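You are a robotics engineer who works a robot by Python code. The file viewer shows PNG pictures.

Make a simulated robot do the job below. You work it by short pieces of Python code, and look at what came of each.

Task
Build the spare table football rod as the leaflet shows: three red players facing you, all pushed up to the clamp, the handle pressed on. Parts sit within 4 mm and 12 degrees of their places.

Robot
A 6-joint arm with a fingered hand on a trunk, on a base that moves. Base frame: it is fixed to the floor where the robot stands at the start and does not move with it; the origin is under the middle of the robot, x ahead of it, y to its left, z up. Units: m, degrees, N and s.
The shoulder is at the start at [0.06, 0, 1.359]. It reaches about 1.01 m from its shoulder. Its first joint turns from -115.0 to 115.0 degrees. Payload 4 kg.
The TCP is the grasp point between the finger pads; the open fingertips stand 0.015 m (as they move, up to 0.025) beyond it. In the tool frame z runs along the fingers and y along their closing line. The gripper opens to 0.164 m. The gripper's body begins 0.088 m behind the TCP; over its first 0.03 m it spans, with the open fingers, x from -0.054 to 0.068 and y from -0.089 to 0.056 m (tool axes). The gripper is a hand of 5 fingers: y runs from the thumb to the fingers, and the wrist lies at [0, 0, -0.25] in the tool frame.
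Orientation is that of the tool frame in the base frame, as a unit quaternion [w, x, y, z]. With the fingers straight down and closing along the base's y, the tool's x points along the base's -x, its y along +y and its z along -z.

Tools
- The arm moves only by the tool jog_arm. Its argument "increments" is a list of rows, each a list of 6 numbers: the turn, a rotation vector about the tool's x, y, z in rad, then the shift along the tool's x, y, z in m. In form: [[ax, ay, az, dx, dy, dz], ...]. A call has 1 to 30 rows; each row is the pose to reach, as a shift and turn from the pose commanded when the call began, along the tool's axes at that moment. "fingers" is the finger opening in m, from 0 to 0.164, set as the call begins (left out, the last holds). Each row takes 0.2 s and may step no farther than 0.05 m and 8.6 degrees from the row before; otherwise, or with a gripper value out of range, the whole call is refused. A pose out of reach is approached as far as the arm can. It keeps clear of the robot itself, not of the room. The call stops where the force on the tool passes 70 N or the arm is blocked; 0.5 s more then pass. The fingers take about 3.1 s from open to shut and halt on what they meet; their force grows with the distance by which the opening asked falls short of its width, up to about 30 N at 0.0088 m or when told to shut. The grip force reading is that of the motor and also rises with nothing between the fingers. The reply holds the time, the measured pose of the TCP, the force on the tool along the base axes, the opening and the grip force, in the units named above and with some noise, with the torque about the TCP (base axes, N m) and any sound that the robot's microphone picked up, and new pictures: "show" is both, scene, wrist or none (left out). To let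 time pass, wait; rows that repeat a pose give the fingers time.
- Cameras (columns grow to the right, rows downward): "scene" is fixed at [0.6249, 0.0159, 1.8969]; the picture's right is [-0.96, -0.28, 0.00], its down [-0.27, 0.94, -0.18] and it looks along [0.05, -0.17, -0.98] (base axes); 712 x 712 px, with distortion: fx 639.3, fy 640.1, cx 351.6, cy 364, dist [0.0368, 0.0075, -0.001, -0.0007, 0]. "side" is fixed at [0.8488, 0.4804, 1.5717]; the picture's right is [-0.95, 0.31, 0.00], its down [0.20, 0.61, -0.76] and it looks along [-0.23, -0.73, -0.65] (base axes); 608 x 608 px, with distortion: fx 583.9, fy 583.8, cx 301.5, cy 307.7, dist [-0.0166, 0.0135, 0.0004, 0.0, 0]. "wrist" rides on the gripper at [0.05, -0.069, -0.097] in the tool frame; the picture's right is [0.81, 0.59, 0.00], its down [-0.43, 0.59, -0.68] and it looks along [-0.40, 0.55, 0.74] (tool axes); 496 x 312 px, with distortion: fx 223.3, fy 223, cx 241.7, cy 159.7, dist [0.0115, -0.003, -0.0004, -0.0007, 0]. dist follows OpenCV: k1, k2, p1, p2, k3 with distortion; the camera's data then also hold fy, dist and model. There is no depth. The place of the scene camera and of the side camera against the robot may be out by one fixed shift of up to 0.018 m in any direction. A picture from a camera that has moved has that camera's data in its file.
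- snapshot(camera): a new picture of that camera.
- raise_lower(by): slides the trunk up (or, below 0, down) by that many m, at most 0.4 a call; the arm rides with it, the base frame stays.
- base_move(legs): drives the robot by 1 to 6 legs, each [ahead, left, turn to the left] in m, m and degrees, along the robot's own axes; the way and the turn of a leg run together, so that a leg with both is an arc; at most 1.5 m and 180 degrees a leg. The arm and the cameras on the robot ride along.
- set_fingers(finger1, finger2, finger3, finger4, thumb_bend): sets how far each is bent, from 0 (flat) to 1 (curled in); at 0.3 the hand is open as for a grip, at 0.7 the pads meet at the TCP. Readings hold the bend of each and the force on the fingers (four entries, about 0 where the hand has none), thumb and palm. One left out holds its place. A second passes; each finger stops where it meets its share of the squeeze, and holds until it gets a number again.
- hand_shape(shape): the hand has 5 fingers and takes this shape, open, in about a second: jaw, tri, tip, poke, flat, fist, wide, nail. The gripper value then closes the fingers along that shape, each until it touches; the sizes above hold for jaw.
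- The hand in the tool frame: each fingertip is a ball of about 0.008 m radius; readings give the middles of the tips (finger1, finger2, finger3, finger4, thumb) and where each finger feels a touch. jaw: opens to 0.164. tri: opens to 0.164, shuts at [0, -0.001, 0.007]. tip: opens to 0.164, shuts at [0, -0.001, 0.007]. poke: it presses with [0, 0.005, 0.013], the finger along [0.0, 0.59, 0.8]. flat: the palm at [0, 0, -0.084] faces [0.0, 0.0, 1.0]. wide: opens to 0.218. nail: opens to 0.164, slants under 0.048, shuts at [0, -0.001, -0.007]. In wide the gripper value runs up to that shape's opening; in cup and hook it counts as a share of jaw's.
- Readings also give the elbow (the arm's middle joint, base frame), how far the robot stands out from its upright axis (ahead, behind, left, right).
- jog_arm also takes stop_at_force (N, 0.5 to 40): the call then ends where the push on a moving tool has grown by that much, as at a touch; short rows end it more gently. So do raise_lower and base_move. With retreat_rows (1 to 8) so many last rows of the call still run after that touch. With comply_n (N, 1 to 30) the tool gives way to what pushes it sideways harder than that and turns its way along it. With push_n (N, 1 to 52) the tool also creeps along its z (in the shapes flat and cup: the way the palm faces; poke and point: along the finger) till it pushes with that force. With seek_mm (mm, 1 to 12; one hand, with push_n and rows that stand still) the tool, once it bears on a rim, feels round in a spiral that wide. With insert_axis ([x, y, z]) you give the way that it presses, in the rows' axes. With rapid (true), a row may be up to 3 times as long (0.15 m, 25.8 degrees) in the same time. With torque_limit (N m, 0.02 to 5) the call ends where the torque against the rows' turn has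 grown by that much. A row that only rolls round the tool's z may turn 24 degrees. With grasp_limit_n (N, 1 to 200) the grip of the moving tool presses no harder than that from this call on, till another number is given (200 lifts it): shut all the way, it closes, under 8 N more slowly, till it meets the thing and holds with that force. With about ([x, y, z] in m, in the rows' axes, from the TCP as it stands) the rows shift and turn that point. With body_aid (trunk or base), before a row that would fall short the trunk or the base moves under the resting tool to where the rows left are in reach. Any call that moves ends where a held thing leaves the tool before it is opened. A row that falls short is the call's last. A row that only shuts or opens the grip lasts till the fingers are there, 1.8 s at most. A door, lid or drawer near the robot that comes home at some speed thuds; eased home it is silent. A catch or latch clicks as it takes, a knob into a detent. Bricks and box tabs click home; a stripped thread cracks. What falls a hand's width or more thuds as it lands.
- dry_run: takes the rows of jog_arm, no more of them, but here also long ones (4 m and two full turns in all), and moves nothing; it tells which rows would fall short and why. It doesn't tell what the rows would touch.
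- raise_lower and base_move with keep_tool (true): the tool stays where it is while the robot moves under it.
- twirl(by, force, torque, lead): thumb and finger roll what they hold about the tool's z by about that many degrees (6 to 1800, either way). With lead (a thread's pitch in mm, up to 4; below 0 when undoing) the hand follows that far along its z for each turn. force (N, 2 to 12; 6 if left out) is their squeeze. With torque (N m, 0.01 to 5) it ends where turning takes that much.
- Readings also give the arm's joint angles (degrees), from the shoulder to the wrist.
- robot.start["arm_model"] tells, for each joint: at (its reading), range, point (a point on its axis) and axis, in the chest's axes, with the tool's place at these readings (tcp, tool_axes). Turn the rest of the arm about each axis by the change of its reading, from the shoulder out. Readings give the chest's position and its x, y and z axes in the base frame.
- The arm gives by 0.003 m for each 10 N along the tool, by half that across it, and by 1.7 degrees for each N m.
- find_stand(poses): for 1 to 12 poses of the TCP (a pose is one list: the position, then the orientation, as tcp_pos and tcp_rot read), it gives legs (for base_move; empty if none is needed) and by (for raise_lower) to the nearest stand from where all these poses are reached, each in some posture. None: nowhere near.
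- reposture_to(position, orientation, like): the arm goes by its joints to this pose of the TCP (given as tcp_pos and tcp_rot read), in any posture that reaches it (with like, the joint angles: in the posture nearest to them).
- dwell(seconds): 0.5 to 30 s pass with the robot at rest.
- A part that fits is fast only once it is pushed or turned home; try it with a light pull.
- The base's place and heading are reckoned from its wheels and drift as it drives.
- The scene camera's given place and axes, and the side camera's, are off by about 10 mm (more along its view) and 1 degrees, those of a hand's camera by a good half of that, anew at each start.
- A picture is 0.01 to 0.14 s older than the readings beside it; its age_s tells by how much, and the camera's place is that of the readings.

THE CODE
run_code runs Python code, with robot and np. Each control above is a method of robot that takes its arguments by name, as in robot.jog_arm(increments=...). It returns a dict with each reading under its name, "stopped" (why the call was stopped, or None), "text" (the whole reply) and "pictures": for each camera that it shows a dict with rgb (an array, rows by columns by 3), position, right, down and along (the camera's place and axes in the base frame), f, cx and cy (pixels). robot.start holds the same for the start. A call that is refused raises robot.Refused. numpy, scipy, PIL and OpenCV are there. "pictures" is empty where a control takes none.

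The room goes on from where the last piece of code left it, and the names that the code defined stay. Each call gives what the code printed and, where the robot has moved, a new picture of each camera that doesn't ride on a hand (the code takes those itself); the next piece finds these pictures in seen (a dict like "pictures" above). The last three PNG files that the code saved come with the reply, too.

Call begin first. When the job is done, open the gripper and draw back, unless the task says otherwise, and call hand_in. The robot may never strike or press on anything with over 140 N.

Request:
begin()

```text
The code runs in /workdir/runs/start0.
time_s: 0.0
tcp_pos: [0.3004, -0.3794, 1.2152]
tcp_rot: [0.0, 0.0, 1.0, 0.0]
ft_force: [0.3, -0.5, -0.3]
moment: [0.03, 0.0, 0.02]
finger_gap: 0.1641
grip_force: 0.1
shape: jaw
bend: [0.3, 0.3, 0.3, 0.3, 0.3]
finger forces: [0.0, 0.1, 0.0, 0.0, 0.0, 0.0]
fingertips: [[0.0848, -0.0276, 0.0071], [0.0533, 0.0724, 0.0064], [-0.0526, 0.0727, 0.0075], [-0.0856, -0.0277, 0.0065], [-0.0002, -0.0898, 0.0065]]
joint angles: [57.7, 12.3, 0.0, 117.6, 0.0, 50.0, -147.7]
elbow: [0.1239, -0.0964, 1.6979]
trunk travel left (down, up): [-0.887, 0.103]
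robot x, y, heading: [0.0029, -0.0017, 0.0]
stands out: [0.397, 0.308, 0.308, 0.478]
chest position: [0.0008, -0.0004, 1.3593]
chest axes: [[1.0, 0.0, -0.0005], [0.0, 1.0, 0.0004], [0.0005, -0.0004, 1.0]]
at 0 s; pictures: scene, side
```

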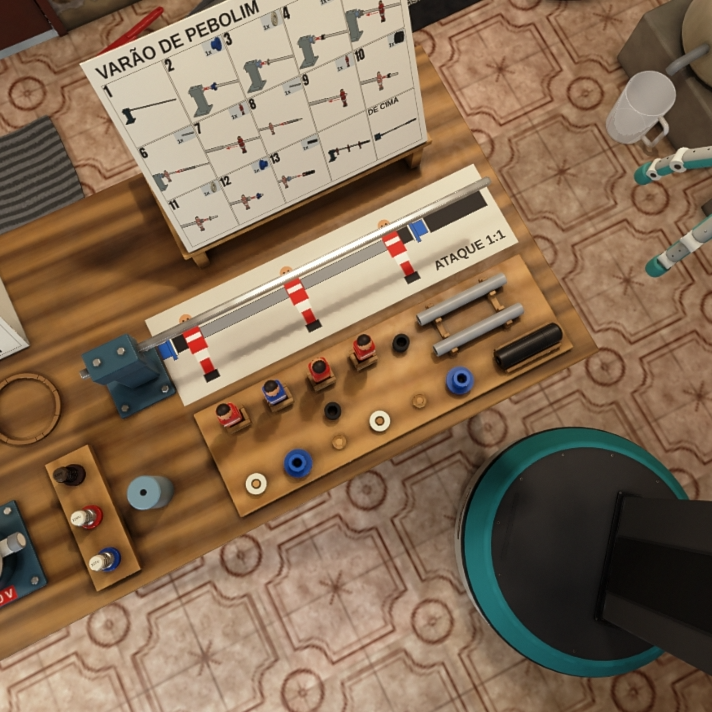

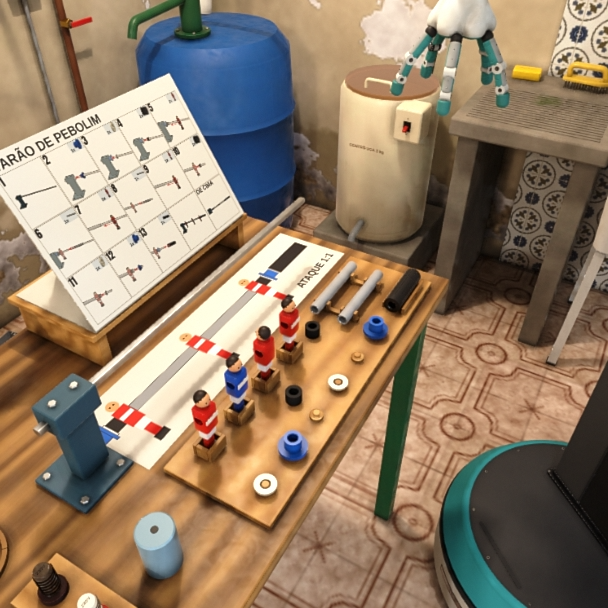

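```python
import cv2, json
from PIL import Image
print(robot.start.keys())
print(robot.start['arm_model'])
for k,v in robot.start['pictures'].items():
    print(k,{a:b for a,b in v.items() if a!='rgb'})
def save(img,name,crop=None,s=1):
    im=Image.fromarray(img)
    if crop: im=im.crop(crop)
    im=im.resize((int(im.width*s),int(im.height*s)),Image.LANCZOS)
    im.save(name)
P=robot.start['pictures']
save(P['scene']['rgb'],'a.png',(70,0,440,260),4)
save(P['scene']['rgb'],'b.png',(60,150,610,540),3)
save(P['side']['rgb'],'c.png',(0,180,460,600),3)
```

```text
dict_keys(['stopped', 'text', 'time_s', 'tcp_pos', 'tcp_rot', 'ft_force', 'moment', 'finger_gap', 'grip_force', 'shape', 'bend', 'finger forces', 'fingertips', 'joint angles', 'elbow', 'trunk travel left (down, up)', 'robot x, y, heading', 'stands out', 'chest position', 'chest axes', 'pictures', 'arm_model'])
{'at': [57.72, 12.34, 0.0, 117.64, -0.01, 50.02, -147.72], 'range': [[-112.0, 112.0], [-18.0, 155.0], [0.0, 0.0], [2.0, 147.0], [-164.0, 164.0], [-81.0, 81.0], [-172.0, 172.0]], 'point': [[0.0594, 0.0005, -0.0996], [0.0594, 0.0006, 0.0004], [0.0714, -0.0185, 0.1038], [0.1198, -0.0952, 0.3367], [0.1861, -0.2002, 0.2835], [0.2987, -0.3783, 0.107], [0.2987, -0.3784, 0.037]], 'axis': [[0.0005, -0.0004, -1.0], [0.8454, 0.5341, 0.0002], [0.0, 0.0, 0.0], [0.8454, 0.5341, 0.0002], [0.4095, -0.6481, -0.6421], [0.8454, 0.5341, 0.0001], [0.0004, -0.0005, -1.0]], 'slides': [False, False, False, False, False, False, False], 'tcp': [0.2988, -0.3785, -0.143], 'tool_axes': [[-1.0, 0.0, -0.0004], [0.0, 1.0, -0.0005], [0.0004, -0.0005, -1.0]]}
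scene {'position': array([0.6249, 0.0159, 1.8969]), 'right': array([-0.9603, -0.2791,  0.    ]), 'down': array([-0.2744,  0.9442, -0.1822]), 'along': array([ 0.0509, -0.175 , -0.9833]), 'f': 639.3, 'cx': 351.6, 'cy': 364.0, 'fy': 640.1, 'dist': array([ 0.0368,  0.0075, -0.001 , -0.0007,  0.    ]), 'model': 'radial', 'age_s': 0.037}
wrist {'position': array([ 0.2506, -0.4499,  1.3114]), 'right': array([-0.8096,  0.587 ,  0.003 ]), 'down': array([0.4342, 0.5954, 0.6761]), 'along': array([ 0.395 ,  0.5486, -0.7368]), 'f': 223.3, 'cx': 241.7, 'cy': 159.7, 'fy': 223.0, 'dist': array([ 0.0115, -0.003 , -0.0004, -0.0007,  0.    ]), 'model': 'radial', 'age_s': 0.026}
side {'position': array([0.8488, 0.4804, 1.5717]), 'right': array([-0.9518,  0.3067,  0.    ]), 'down': array([ 0.1981,  0.6148, -0.7634]), 'along': array([-0.2341, -0.7266, -0.6459]), 'f': 583.9, 'cx': 301.5, 'cy': 307.7, 'fy': 583.8, 'dist': array([-0.0166,  0.0135,  0.0004,  0.    ,  0.    ]), 'model': 'radial', 'age_s': 0.039}
at 0 s; pictures: a.png, b.png, c.png
```

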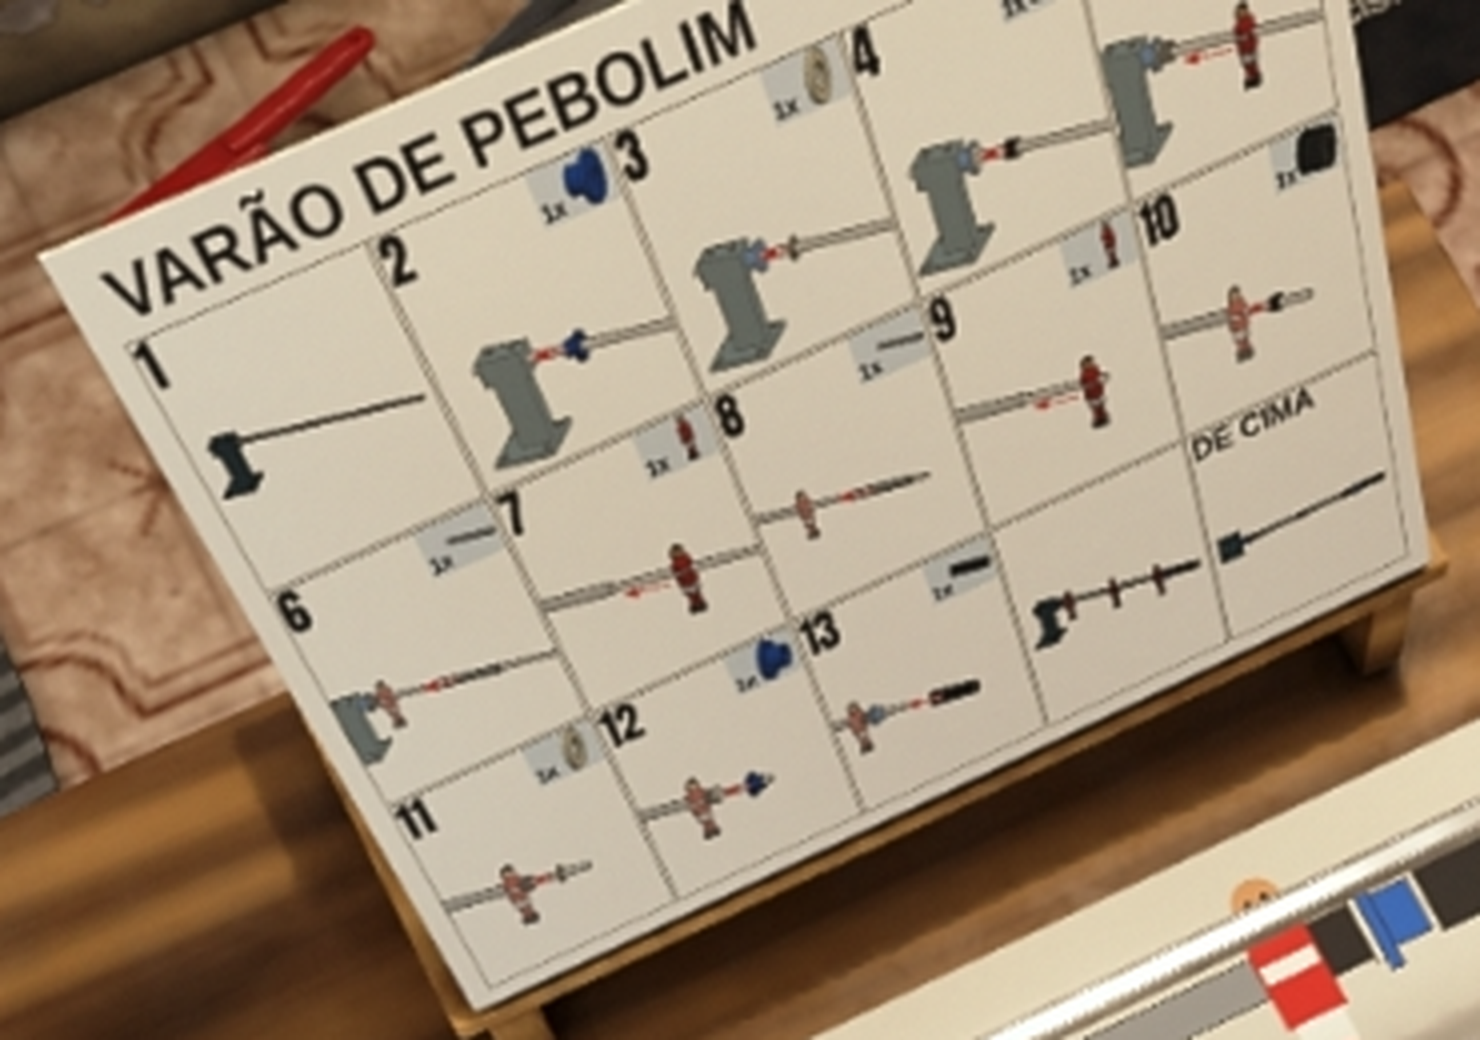

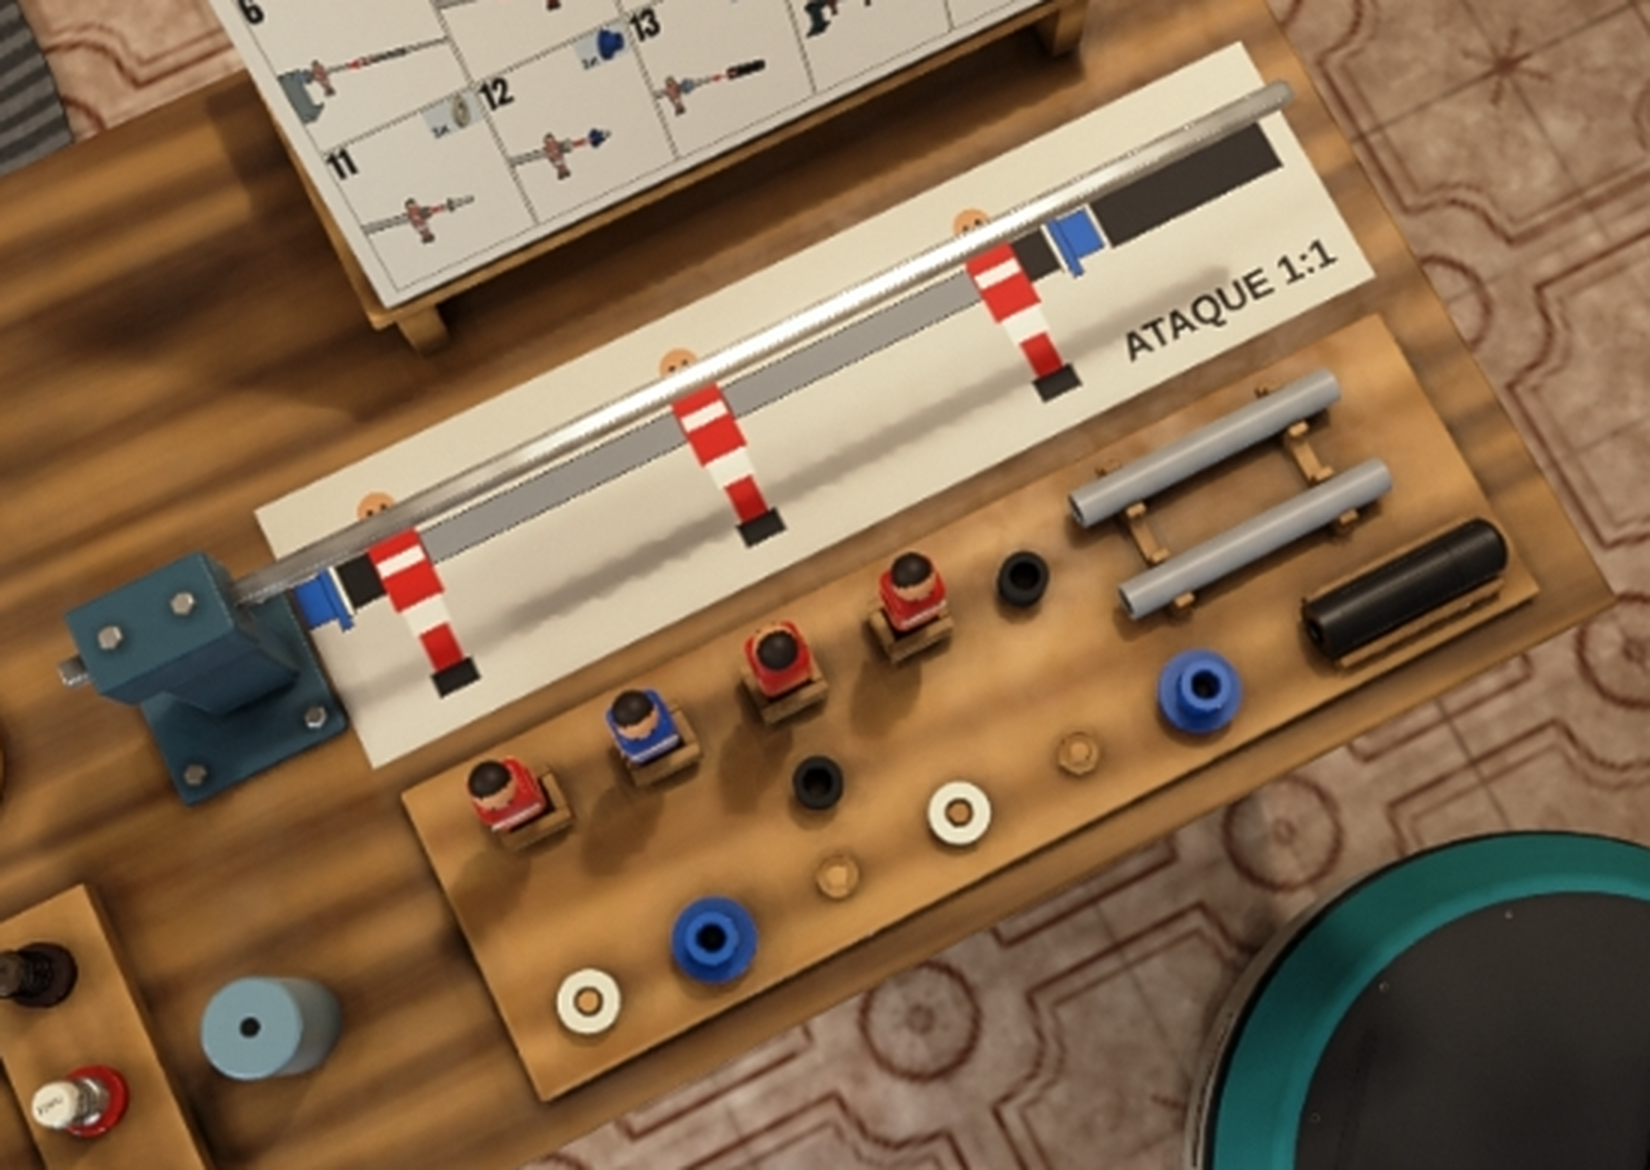

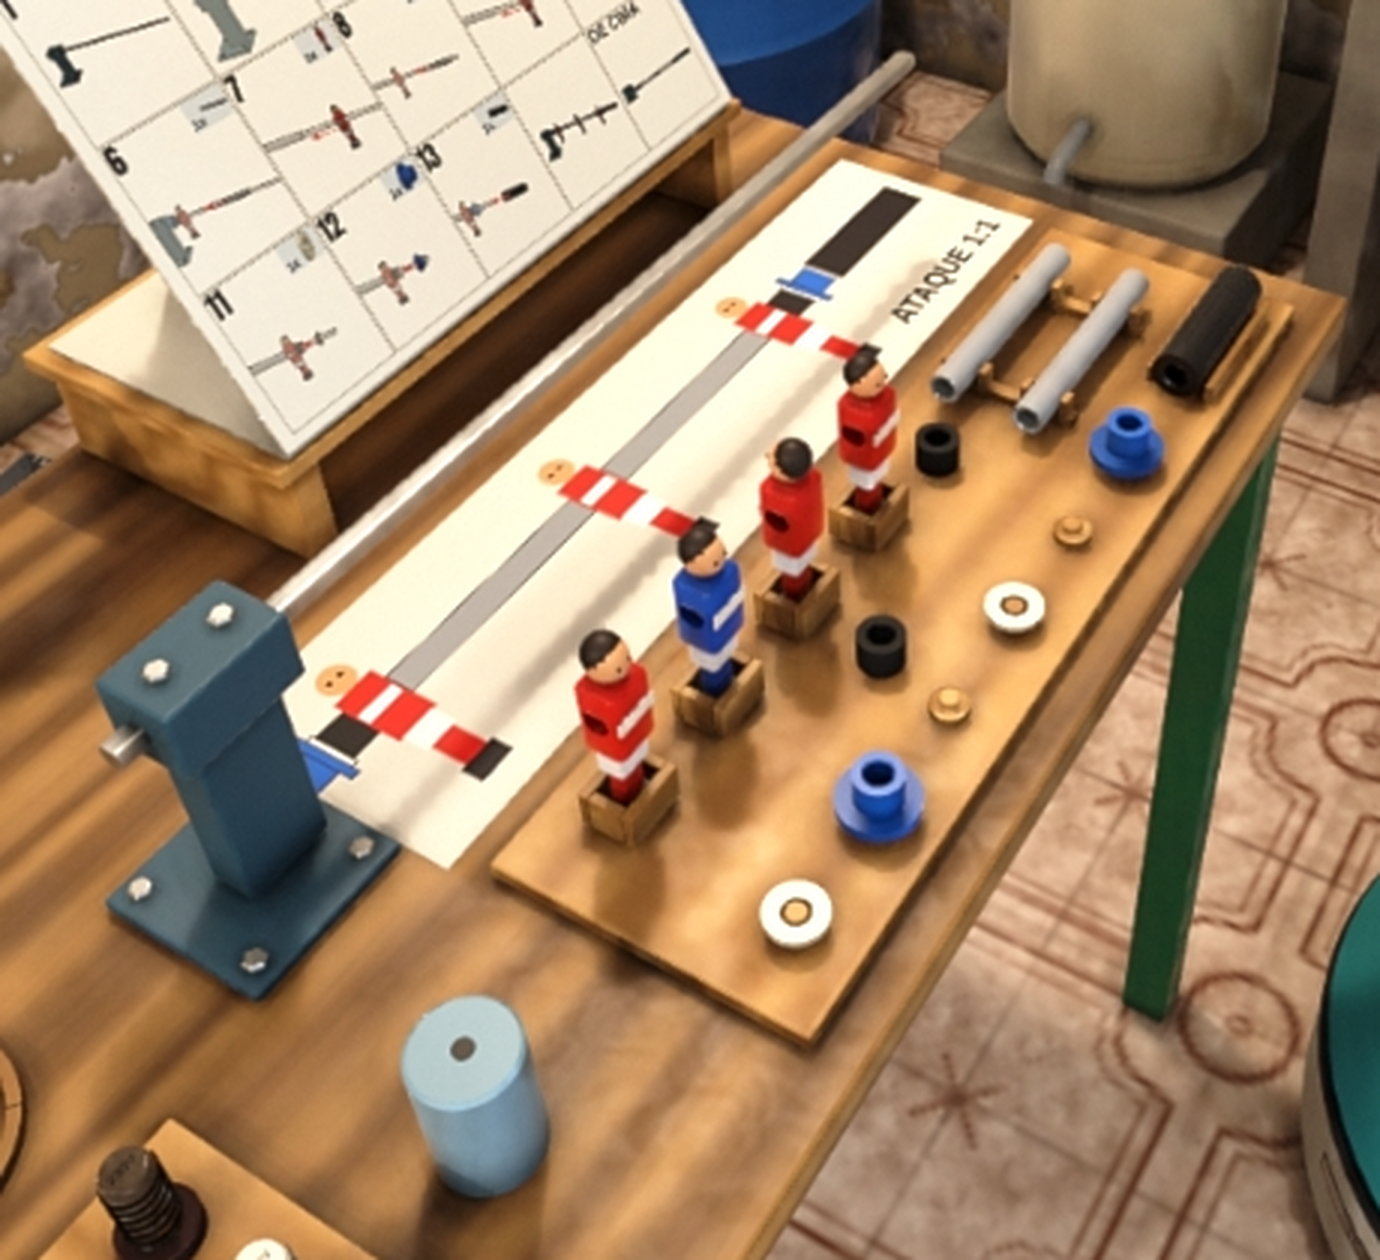

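```python
from scipy.spatial.transform import Rotation as Rot
np.set_printoptions(precision=4,suppress=True,linewidth=150)
def KD(c): return np.array([[c['f'],0,c['cx']],[0,c['fy'],c['cy']],[0,0,1]]),np.array(c['dist'])
def Rc(c): return np.array([c['right'],c['down'],c['along']]).T
def ray(c,uv):
    K,D=KD(c)
    p=cv2.undistortPoints(np.array(uv,float).reshape(1,1,2),K,D).ravel()
    d=Rc(c)@np.array([p[0],p[1],1]); return np.array(c['position']),d/np.linalg.norm(d)
def proj(c,X):
    X=np.atleast_2d(np.array(X,float)); K,D=KD(c)
    Y=(X-c['position'])@Rc(c)
    uv,_=cv2.projectPoints(Y,np.zeros(3),np.zeros(3),K,D); return uv.reshape(-1,2)
def tri(obs):
    A=np.zeros((3,3));b=np.zeros(3);rs=[]
    for c,uv in obs:
        o,d=ray(c,uv);M=np.eye(3)-np.outer(d,d);A+=M;b+=M@o;rs.append((M,o))
    X=np.linalg.solve(A,b); return X,[float(np.linalg.norm(M@(X-o))) for M,o in rs]
def onz(c,uv,z):
    o,d=ray(c,uv); return o+d*(z-o[2])/d[2]
S0=P['scene'];D0=P['side']
def b2(u,v): return ((u+.5)/3+60-.5,(v+.5)/3+150-.5)
def c2(u,v): return ((u+.5)/3-.5,(v+.5)/3+180-.5)
pts={'rodtip':((1290,92),(910,62)),'rodback':((66,673),(110,750)),'bolt1':((109,637),(155,671)),'bolt2':((182,603),(220,615)),
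'bb1':((195,775),(254,961)),'bb2':((315,716),(362,847)),
'w1':((589,1000),(795,911)),'w2':((959,813),(1014,605)),'bush1':((712,937),(878,771)),'bush2':((1204,685),(1129,421)),
'peg1':((838,875),(949,701)),'peg2':((1079,751),(1072,527)),'bump1':((818,780),(881,632)),'bump2':((1024,574),(937,438)),
'p1':((489,778),(601,648)),'pb':((631,709),(700,544)),'p2':((777,648),(793,455)),'p3':((911,570),(863,364)),
't1a':((1078,512),(943,386)),'t2a':((1128,603),(1027,417)),'ha':((1316,635),(1175,375)),
'sheetA':((374,768),(447,868)),'sheetB':((1375,274),(1033,218)),'sheetC':((1241,42),(843,159)),
'trayA':((403,797),(493,866)),'trayB':((546,1098),(808,1037)),'cyl':((250,1027),(462,1048)),'tablecorner':((1615,600),(1345,297))}
W={}
for k,(a,b) in pts.items():
    X,e=tri([(S0,b2(*a)),(D0,c2(*b))]);W[k]=X;print(k,X,np.round(e,4))
save(P['wrist']['rgb'],'a.png',None,3)
save(P['side']['rgb'],'b.png',(0,60,260,340),5)
```

```text
rodtip [ 0.5462 -0.4657  1.0036] [0.0051 0.0051]
rodback [ 1.0166 -0.0215  1.026 ] [0.0045 0.0045]
bolt1 [ 0.9958 -0.0413  1.0433] [0.0049 0.0049]
bolt2 [ 0.9707 -0.0651  1.0423] [0.0046 0.0046]
bb1 [0.9908 0.005  0.9048] [0.0037 0.0037]
bb2 [ 0.9425 -0.0412  0.9029] [0.0037 0.0037]
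w1 [0.7631 0.0568 0.9106] [0.0007 0.0007]
w2 [ 0.6089 -0.0864  0.9046] [0.0012 0.0012]
bush1 [0.7111 0.0098 0.9285] [0.0009 0.0009]
bush2 [ 0.5053 -0.1829  0.9215] [0.0019 0.0019]
peg1 [ 0.6603 -0.0386  0.9027] [0.0009 0.0009]
peg2 [ 0.5569 -0.1357  0.8984] [0.0015 0.0015]
bump1 [ 0.6826 -0.0812  0.9151] [0.0018 0.0018]
bump2 [ 0.6087 -0.216   0.9091] [0.0029 0.0029]
p1 [ 0.8228 -0.0301  1.0081] [0.0029 0.0029]
pb [ 0.7693 -0.0792  1.0065] [0.0032 0.0032]
p2 [ 0.7128 -0.1267  1.0035] [0.0028 0.0028]
p3 [ 0.6619 -0.1801  1.0052] [0.0031 0.0031]
t1a [ 0.5908 -0.2563  0.9104] [0.0022 0.0022]
t2a [ 0.553  -0.2166  0.9092] [0.0018 0.0018]
ha [ 0.4541 -0.2285  0.9056] [0.0014 0.0014]
sheetA [ 0.9074 -0.0244  0.8943] [0.0032 0.0032]
sheetB [ 0.4647 -0.4406  0.8808] [0.0046 0.0046]
sheetC [ 0.5693 -0.5536  0.8805] [0.006 0.006]
trayA [ 0.8867 -0.0141  0.9009] [0.0028 0.0028]
trayB [0.7714 0.1091 0.8994] [0.0001 0.0001]
cyl [0.904  0.1107 0.9668] [0.0017 0.0017]
tablecorner [ 0.2983 -0.2988  0.8761] [0.0023 0.0023]
at 0 s; pictures: a.png, b.png
```

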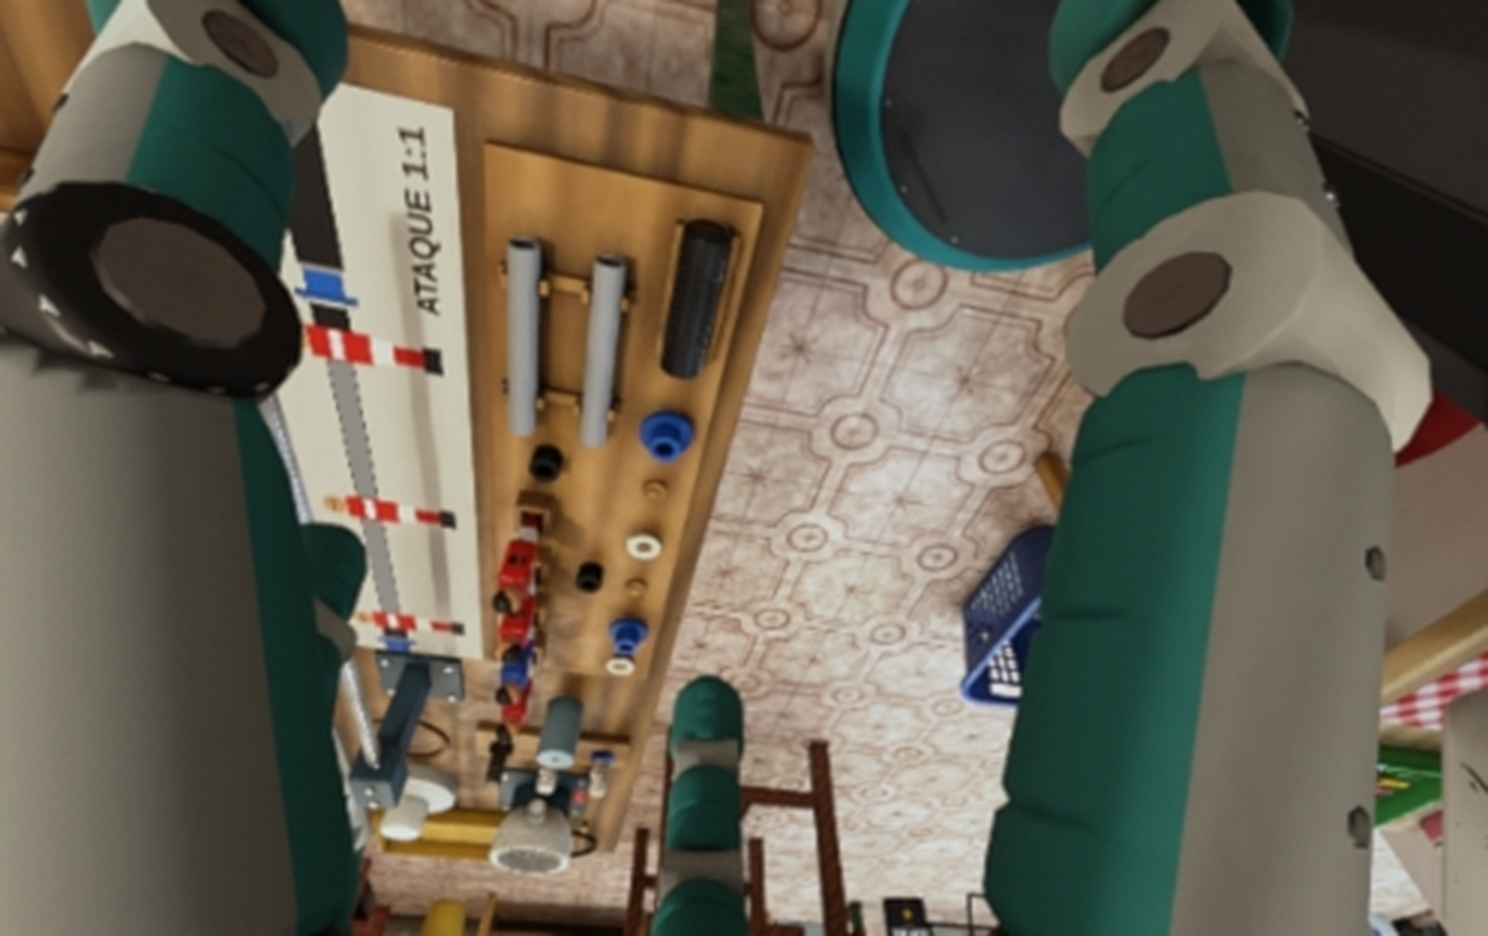

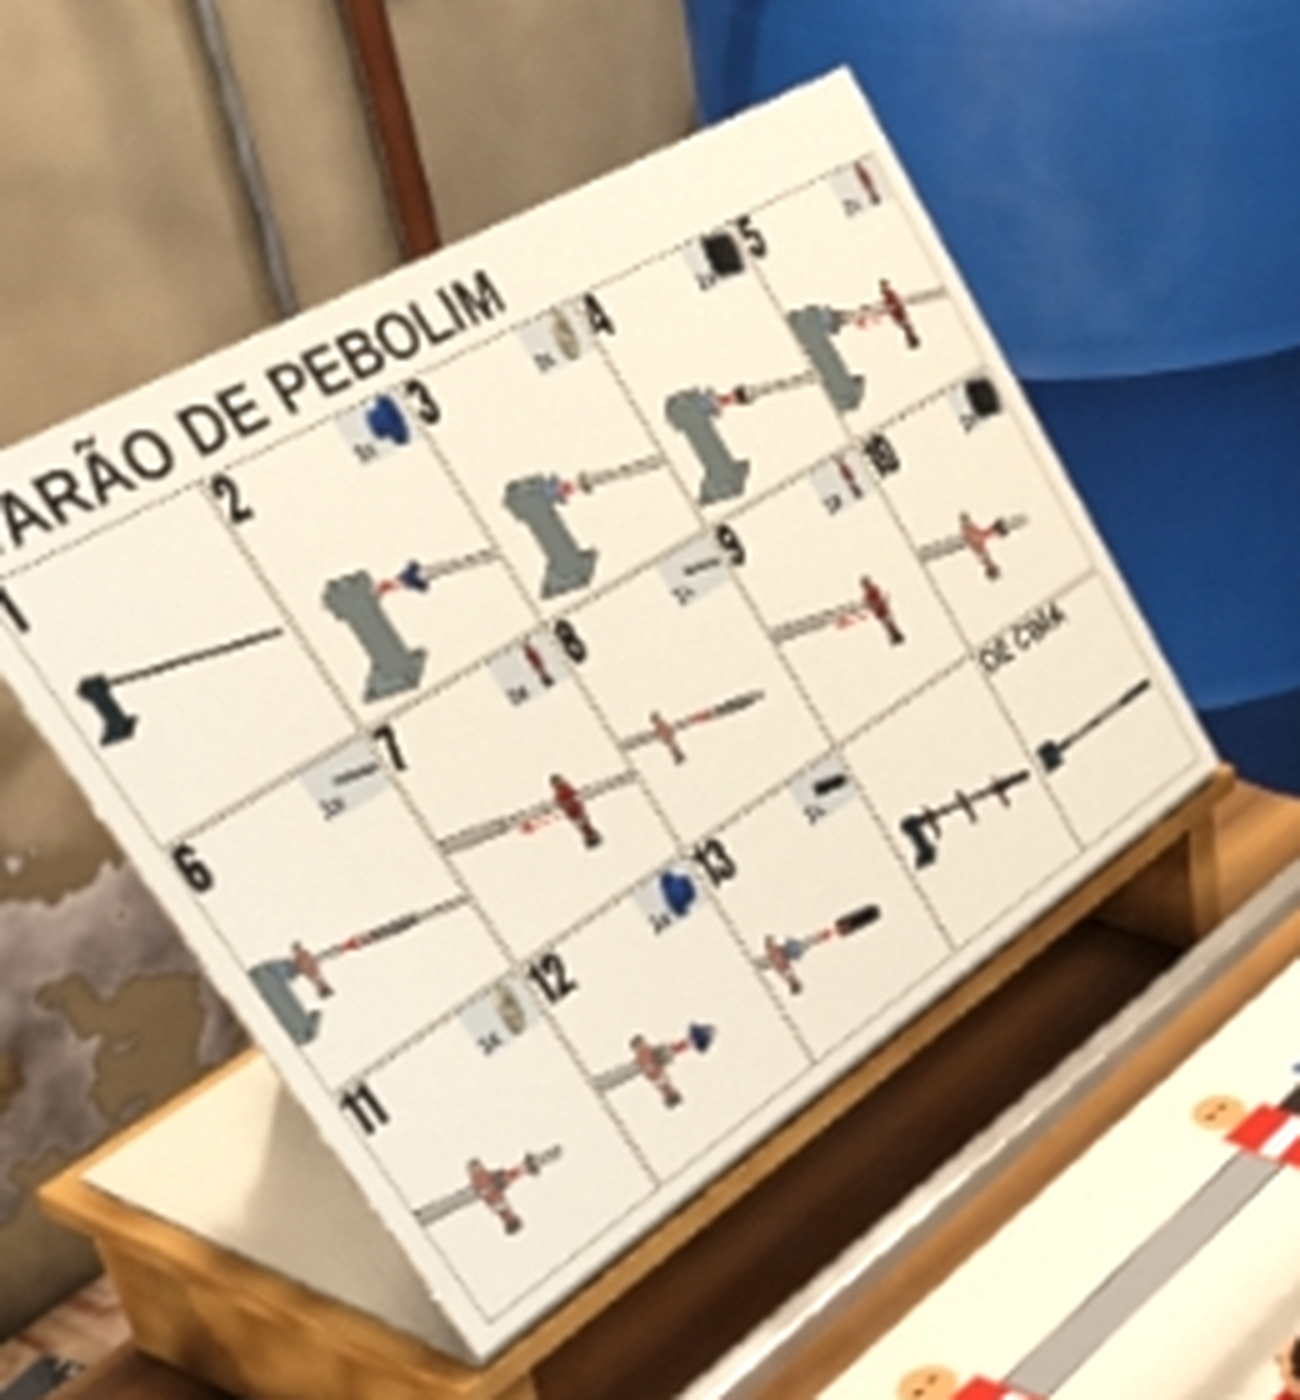

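```python
def q2R(q): return Rot.from_quat([q[1],q[2],q[3],q[0]]).as_matrix()
def R2q(R):
    x,y,z,w=Rot.from_matrix(R).as_quat(); return [float(w),float(x),float(y),float(z)]
last=robot.start
def upd(r):
    global last
    if 'tcp_pos' in r: last=r
    return r
def pose(r=None):
    r=r or last
    return np.array(r['tcp_pos']),q2R(r['tcp_rot'])
def brief(r=None):
    r=r or last
    print('t',r['time_s'],'pos',np.array(r['tcp_pos']),'F',r['ft_force'],'M',r['moment'],'gap',r['finger_gap'],'grip',r['grip_force'],'ff',r['finger forces'],'stop',r['stopped'])
r=robot.snapshot(camera='side'); print(r.keys()); print(r['text'])
ims=[]
for sh in ['tri','tip','nail','poke']:
    r=upd(robot.hand_shape(shape=sh)); print(sh,r['bend'],r['finger_gap']); print(np.array(r['fingertips']))
    ims.append(robot.snapshot(camera='side')['pictures']['side']['rgb'][0:150,350:560])
save(np.vstack([np.hstack(ims[:2]),np.hstack(ims[2:])]),'a.png',None,3.5)
print(r['text'])
```

```text
dict_keys(['stopped', 'text', 'taken', 'pictures'])
taken
tri [0.0, 0.3, 0.3, 0.0, 0.25] 0.1641
[[ 0.1124 -0.0361 -0.0098]
 [ 0.0533  0.0724  0.0064]
 [-0.0526  0.0727  0.0075]
 [-0.1123 -0.0359 -0.0092]
 [-0.0002 -0.0898  0.0065]]
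tip [0.0, 0.3, 0.3, 0.0, 0.25] 0.1641
[[ 0.113  -0.0365 -0.0113]
 [ 0.0533  0.0724  0.0064]
 [-0.0526  0.0727  0.0075]
 [-0.1135 -0.0371 -0.011 ]
 [-0.0002 -0.0898  0.0065]]
nail [0.0, 0.3, 0.3, 0.0, 0.25] 0.1641
[[ 0.113  -0.0365 -0.0113]
 [ 0.0533  0.0724  0.0064]
 [-0.0526  0.0727  0.0075]
 [-0.1135 -0.0371 -0.011 ]
 [-0.0002 -0.0898  0.0065]]
poke [0.75, 0.76, 0.75, 0.76, 0.82] 0.0
[[ 0.0234 -0.007  -0.0279]
 [ 0.0146  0.0211 -0.0299]
 [-0.0143  0.0196 -0.0286]
 [-0.0239 -0.0078 -0.0295]
 [-0.0001  0.0055  0.004 ]]
time_s: 4.3
tcp_pos: [0.3005, -0.3793, 1.2154]
tcp_rot: [0.0, 0.0, 1.0, 0.0]
ft_force: [-0.1, 0.3, 0.2]
moment: [-0.01, 0.04, 0.01]
finger_gap: 0.0
grip_force: 0.0
shape: poke
bend: [0.75, 0.76, 0.75, 0.76, 0.82]
finger forces: [0.0, 0.0, 0.0, 0.0, 0.0, 0.0]
fingertips: [[0.0234, -0.007, -0.0279], [0.0146, 0.0211, -0.0299], [-0.0143, 0.0196, -0.0286], [-0.0239, -0.0078, -0.0295], [-0.0001, 0.0055, 0.004]]
joint angles: [57.7, 12.3, 0.0, 117.6, 0.0, 50.1, -147.7]
elbow: [0.1218, -0.0956, 1.6963]
trunk travel left (down, up): [-0.887, 0.103]
robot x, y, heading: [0.0029, -0.0017, 0.0]
stands out: [0.385, 0.308, 0.308, 0.476]
chest position: [0.0008, -0.0004, 1.3593]
chest axes: [[1.0, 0.0, -0.0005], [0.0, 1.0, 0.0004], [0.0005, -0.0004, 1.0]]
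at 4 s; pictures: scene, side, a.png
```

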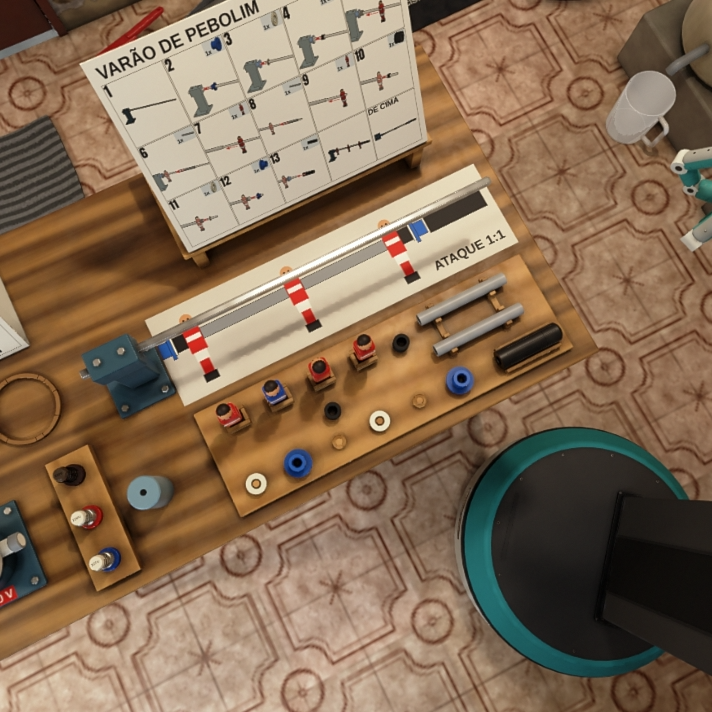

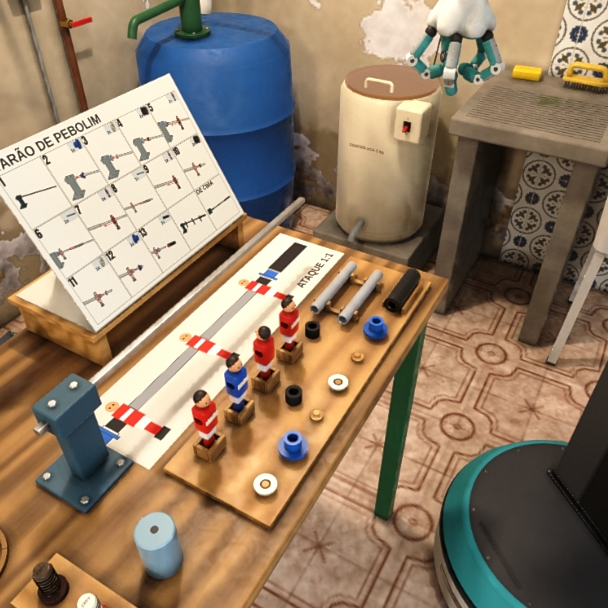

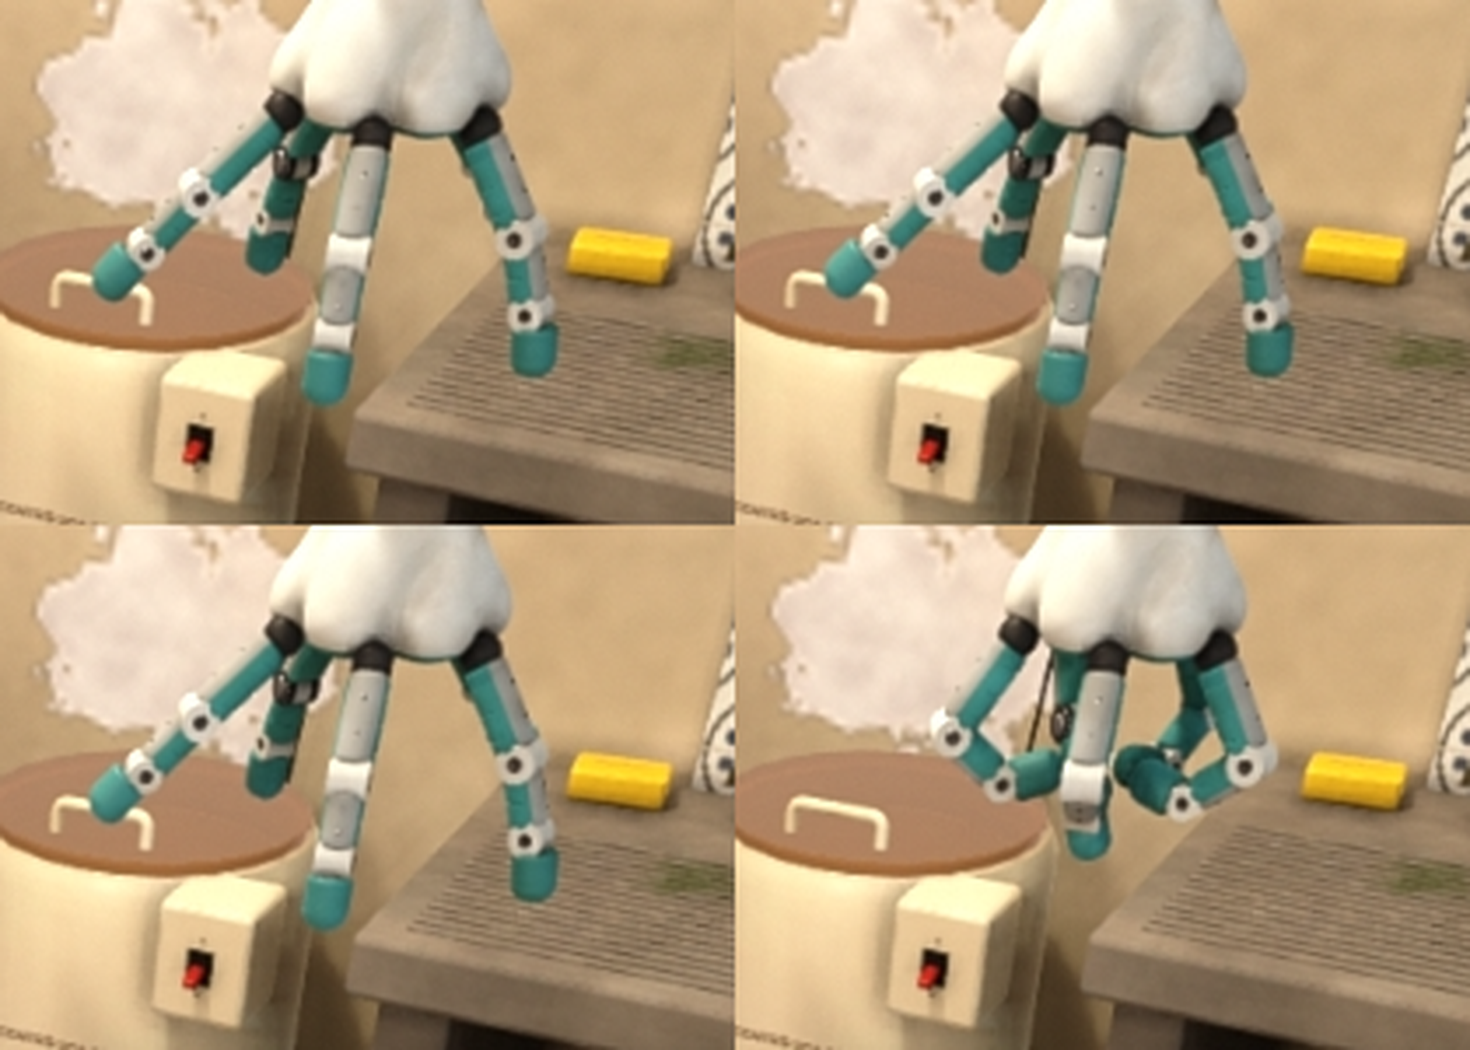

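```python
def hold(n=1,**kw):
    return upd(robot.jog_arm(increments=[[0]*6]*n,**kw))
def fing(g,**kw):
    r=hold(1,fingers=g,**kw)
    for i in range(4):
        if abs(r['finger_gap']-g)<0.0015: break
        g0=r['finger_gap']; r=hold(4,**kw)
        if abs(r['finger_gap']-g0)<0.0004: break
    return r
ims=[];wims=[]
for sh in ['jaw','tri','tip','nail']:
    upd(robot.hand_shape(shape=sh))
    for g in [0.06,0.04,0.024,0.0]:
        r=fing(g); print(sh,g,r['time_s'],r['finger_gap'],r['bend'],r['fingertips'])
        if g==0.024:
            ims.append(robot.snapshot(camera='side')['pictures']['side']['rgb'][0:150,350:560])
            wims.append(robot.snapshot(camera='wrist')['pictures']['wrist']['rgb'])
save(np.vstack([np.hstack(ims[:2]),np.hstack(ims[2:])]),'a.png',None,3.5)
save(np.vstack([np.hstack(wims[:2]),np.hstack(wims[2:])]),'b.png',None,1.6)
```

```text
jaw 0.06 8.3 0.0606 [0.56, 0.55, 0.55, 0.56, 0.55] [[0.0363, -0.0128, 0.0069], [0.0215, 0.0321, 0.0057], [-0.0221, 0.0308, 0.0069], [-0.0357, -0.012, 0.006], [-0.0007, -0.0375, 0.0057]]
jaw 0.04 9.6 0.0387 [0.66, 0.65, 0.65, 0.65, 0.61] [[0.0193, -0.0065, 0.0026], [0.0131, 0.0178, 0.0033], [-0.0127, 0.0168, 0.0049], [-0.0192, -0.0068, 0.0034], [-0.0005, -0.0219, 0.0041]]
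jaw 0.024 10.8 0.024 [0.65, 0.65, 0.65, 0.65, 0.64] [[0.0172, -0.0064, 0.006], [0.0108, 0.0152, 0.0062], [-0.0108, 0.0151, 0.0066], [-0.0186, -0.0064, 0.0051], [0.0009, -0.0194, 0.0058]]
jaw 0.0 12.3 0.0 [0.67, 0.66, 0.66, 0.66, 0.7] [[0.0093, -0.002, 0.01], [0.0048, 0.0063, 0.0118], [-0.0052, 0.007, 0.0108], [-0.0075, -0.0036, 0.0106], [-0.0004, -0.0072, 0.0079]]
tri 0.06 16.1 0.0586 [0.0, 0.56, 0.56, 0.0, 0.55] [[0.1121, -0.0358, -0.0101], [0.0202, 0.0288, 0.0062], [-0.022, 0.0279, 0.0072], [-0.1125, -0.0367, -0.0104], [0.0005, -0.0376, 0.0053]]
tri 0.04 17.4 0.0409 [0.03, 0.62, 0.62, 0.07, 0.6] [[0.1113, -0.0357, -0.01], [0.0146, 0.0208, 0.0054], [-0.0155, 0.0199, 0.0048], [-0.1092, -0.0347, -0.0068], [-0.0003, -0.0251, 0.0046]]
tri 0.024 18.8 0.0238 [0.0, 0.66, 0.66, 0.08, 0.64] [[0.1105, -0.0365, -0.0088], [0.0099, 0.0139, 0.005], [-0.0101, 0.0146, 0.0045], [-0.1092, -0.0347, -0.0068], [0.0003, -0.0169, 0.0046]]
tri 0.0 20.2 0.0 [0.11, 0.7, 0.67, 0.11, 0.7] [[0.1067, -0.0354, -0.0056], [0.0056, 0.0029, 0.0082], [-0.0052, 0.0036, 0.0082], [-0.1062, -0.0337, -0.0054], [0.0002, -0.0056, 0.0061]]
tip 0.06 23.8 0.0606 [0.09, 0.56, 0.56, 0.07, 0.55] [[0.1085, -0.0352, -0.0068], [0.0223, 0.0306, 0.0072], [-0.023, 0.0301, 0.0067], [-0.1086, -0.0342, -0.0066], [-0.0011, -0.0384, 0.0066]]
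tip 0.04 25.1 0.0395 [0.09, 0.6, 0.6, 0.0, 0.6] [[0.1085, -0.0352, -0.0068], [0.0165, 0.023, 0.0068], [-0.0154, 0.0235, 0.0075], [-0.1107, -0.0357, -0.0084], [-0.0001, -0.0287, 0.0071]]
tip 0.024 26.6 0.0229 [0.08, 0.64, 0.64, 0.0, 0.64] [[0.1091, -0.035, -0.0067], [0.0123, 0.0158, 0.0071], [-0.0113, 0.0157, 0.0071], [-0.1104, -0.0357, -0.0095], [-0.0006, -0.0188, 0.0073]]
tip 0.0 27.9 0.0 [0.09, 0.69, 0.67, 0.0, 0.7] [[0.1091, -0.035, -0.0067], [0.0065, 0.0038, 0.0088], [-0.006, 0.0047, 0.0098], [-0.1102, -0.036, -0.008], [0.0, -0.0057, 0.0058]]
nail 0.06 32.7 0.0582 [0.0, 0.57, 0.57, 0.0, 0.5] [[0.1129, -0.0363, -0.0105], [0.0233, 0.0314, -0.0001], [-0.0216, 0.0306, -0.0004], [-0.1136, -0.037, -0.0112], [-0.0003, -0.0381, 0.0]]
nail 0.04 34.4 0.04 [0.0, 0.65, 0.65, 0.0, 0.54] [[0.1119, -0.0358, -0.0097], [0.018, 0.0237, -0.0078], [-0.0164, 0.023, -0.0069], [-0.1103, -0.0356, -0.0072], [0.0001, -0.028, -0.0073]]
nail 0.024 35.9 0.0239 [0.0, 0.7, 0.71, 0.0, 0.58] [[0.1114, -0.0356, -0.0083], [0.0109, 0.0154, -0.0071], [-0.0112, 0.016, -0.007], [-0.1116, -0.0365, -0.0098], [0.0003, -0.0206, -0.0079]]
nail 0.0 37.4 0.0 [0.11, 0.75, 0.75, 0.1, 0.9] [[0.1061, -0.0345, -0.0051], [0.0049, 0.0033, -0.0072], [-0.0058, 0.0046, -0.0068], [-0.1081, -0.036, -0.0058], [-0.0002, -0.0042, -0.0084]]
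at 37 s; pictures: scene, side, a.png, b.png
```

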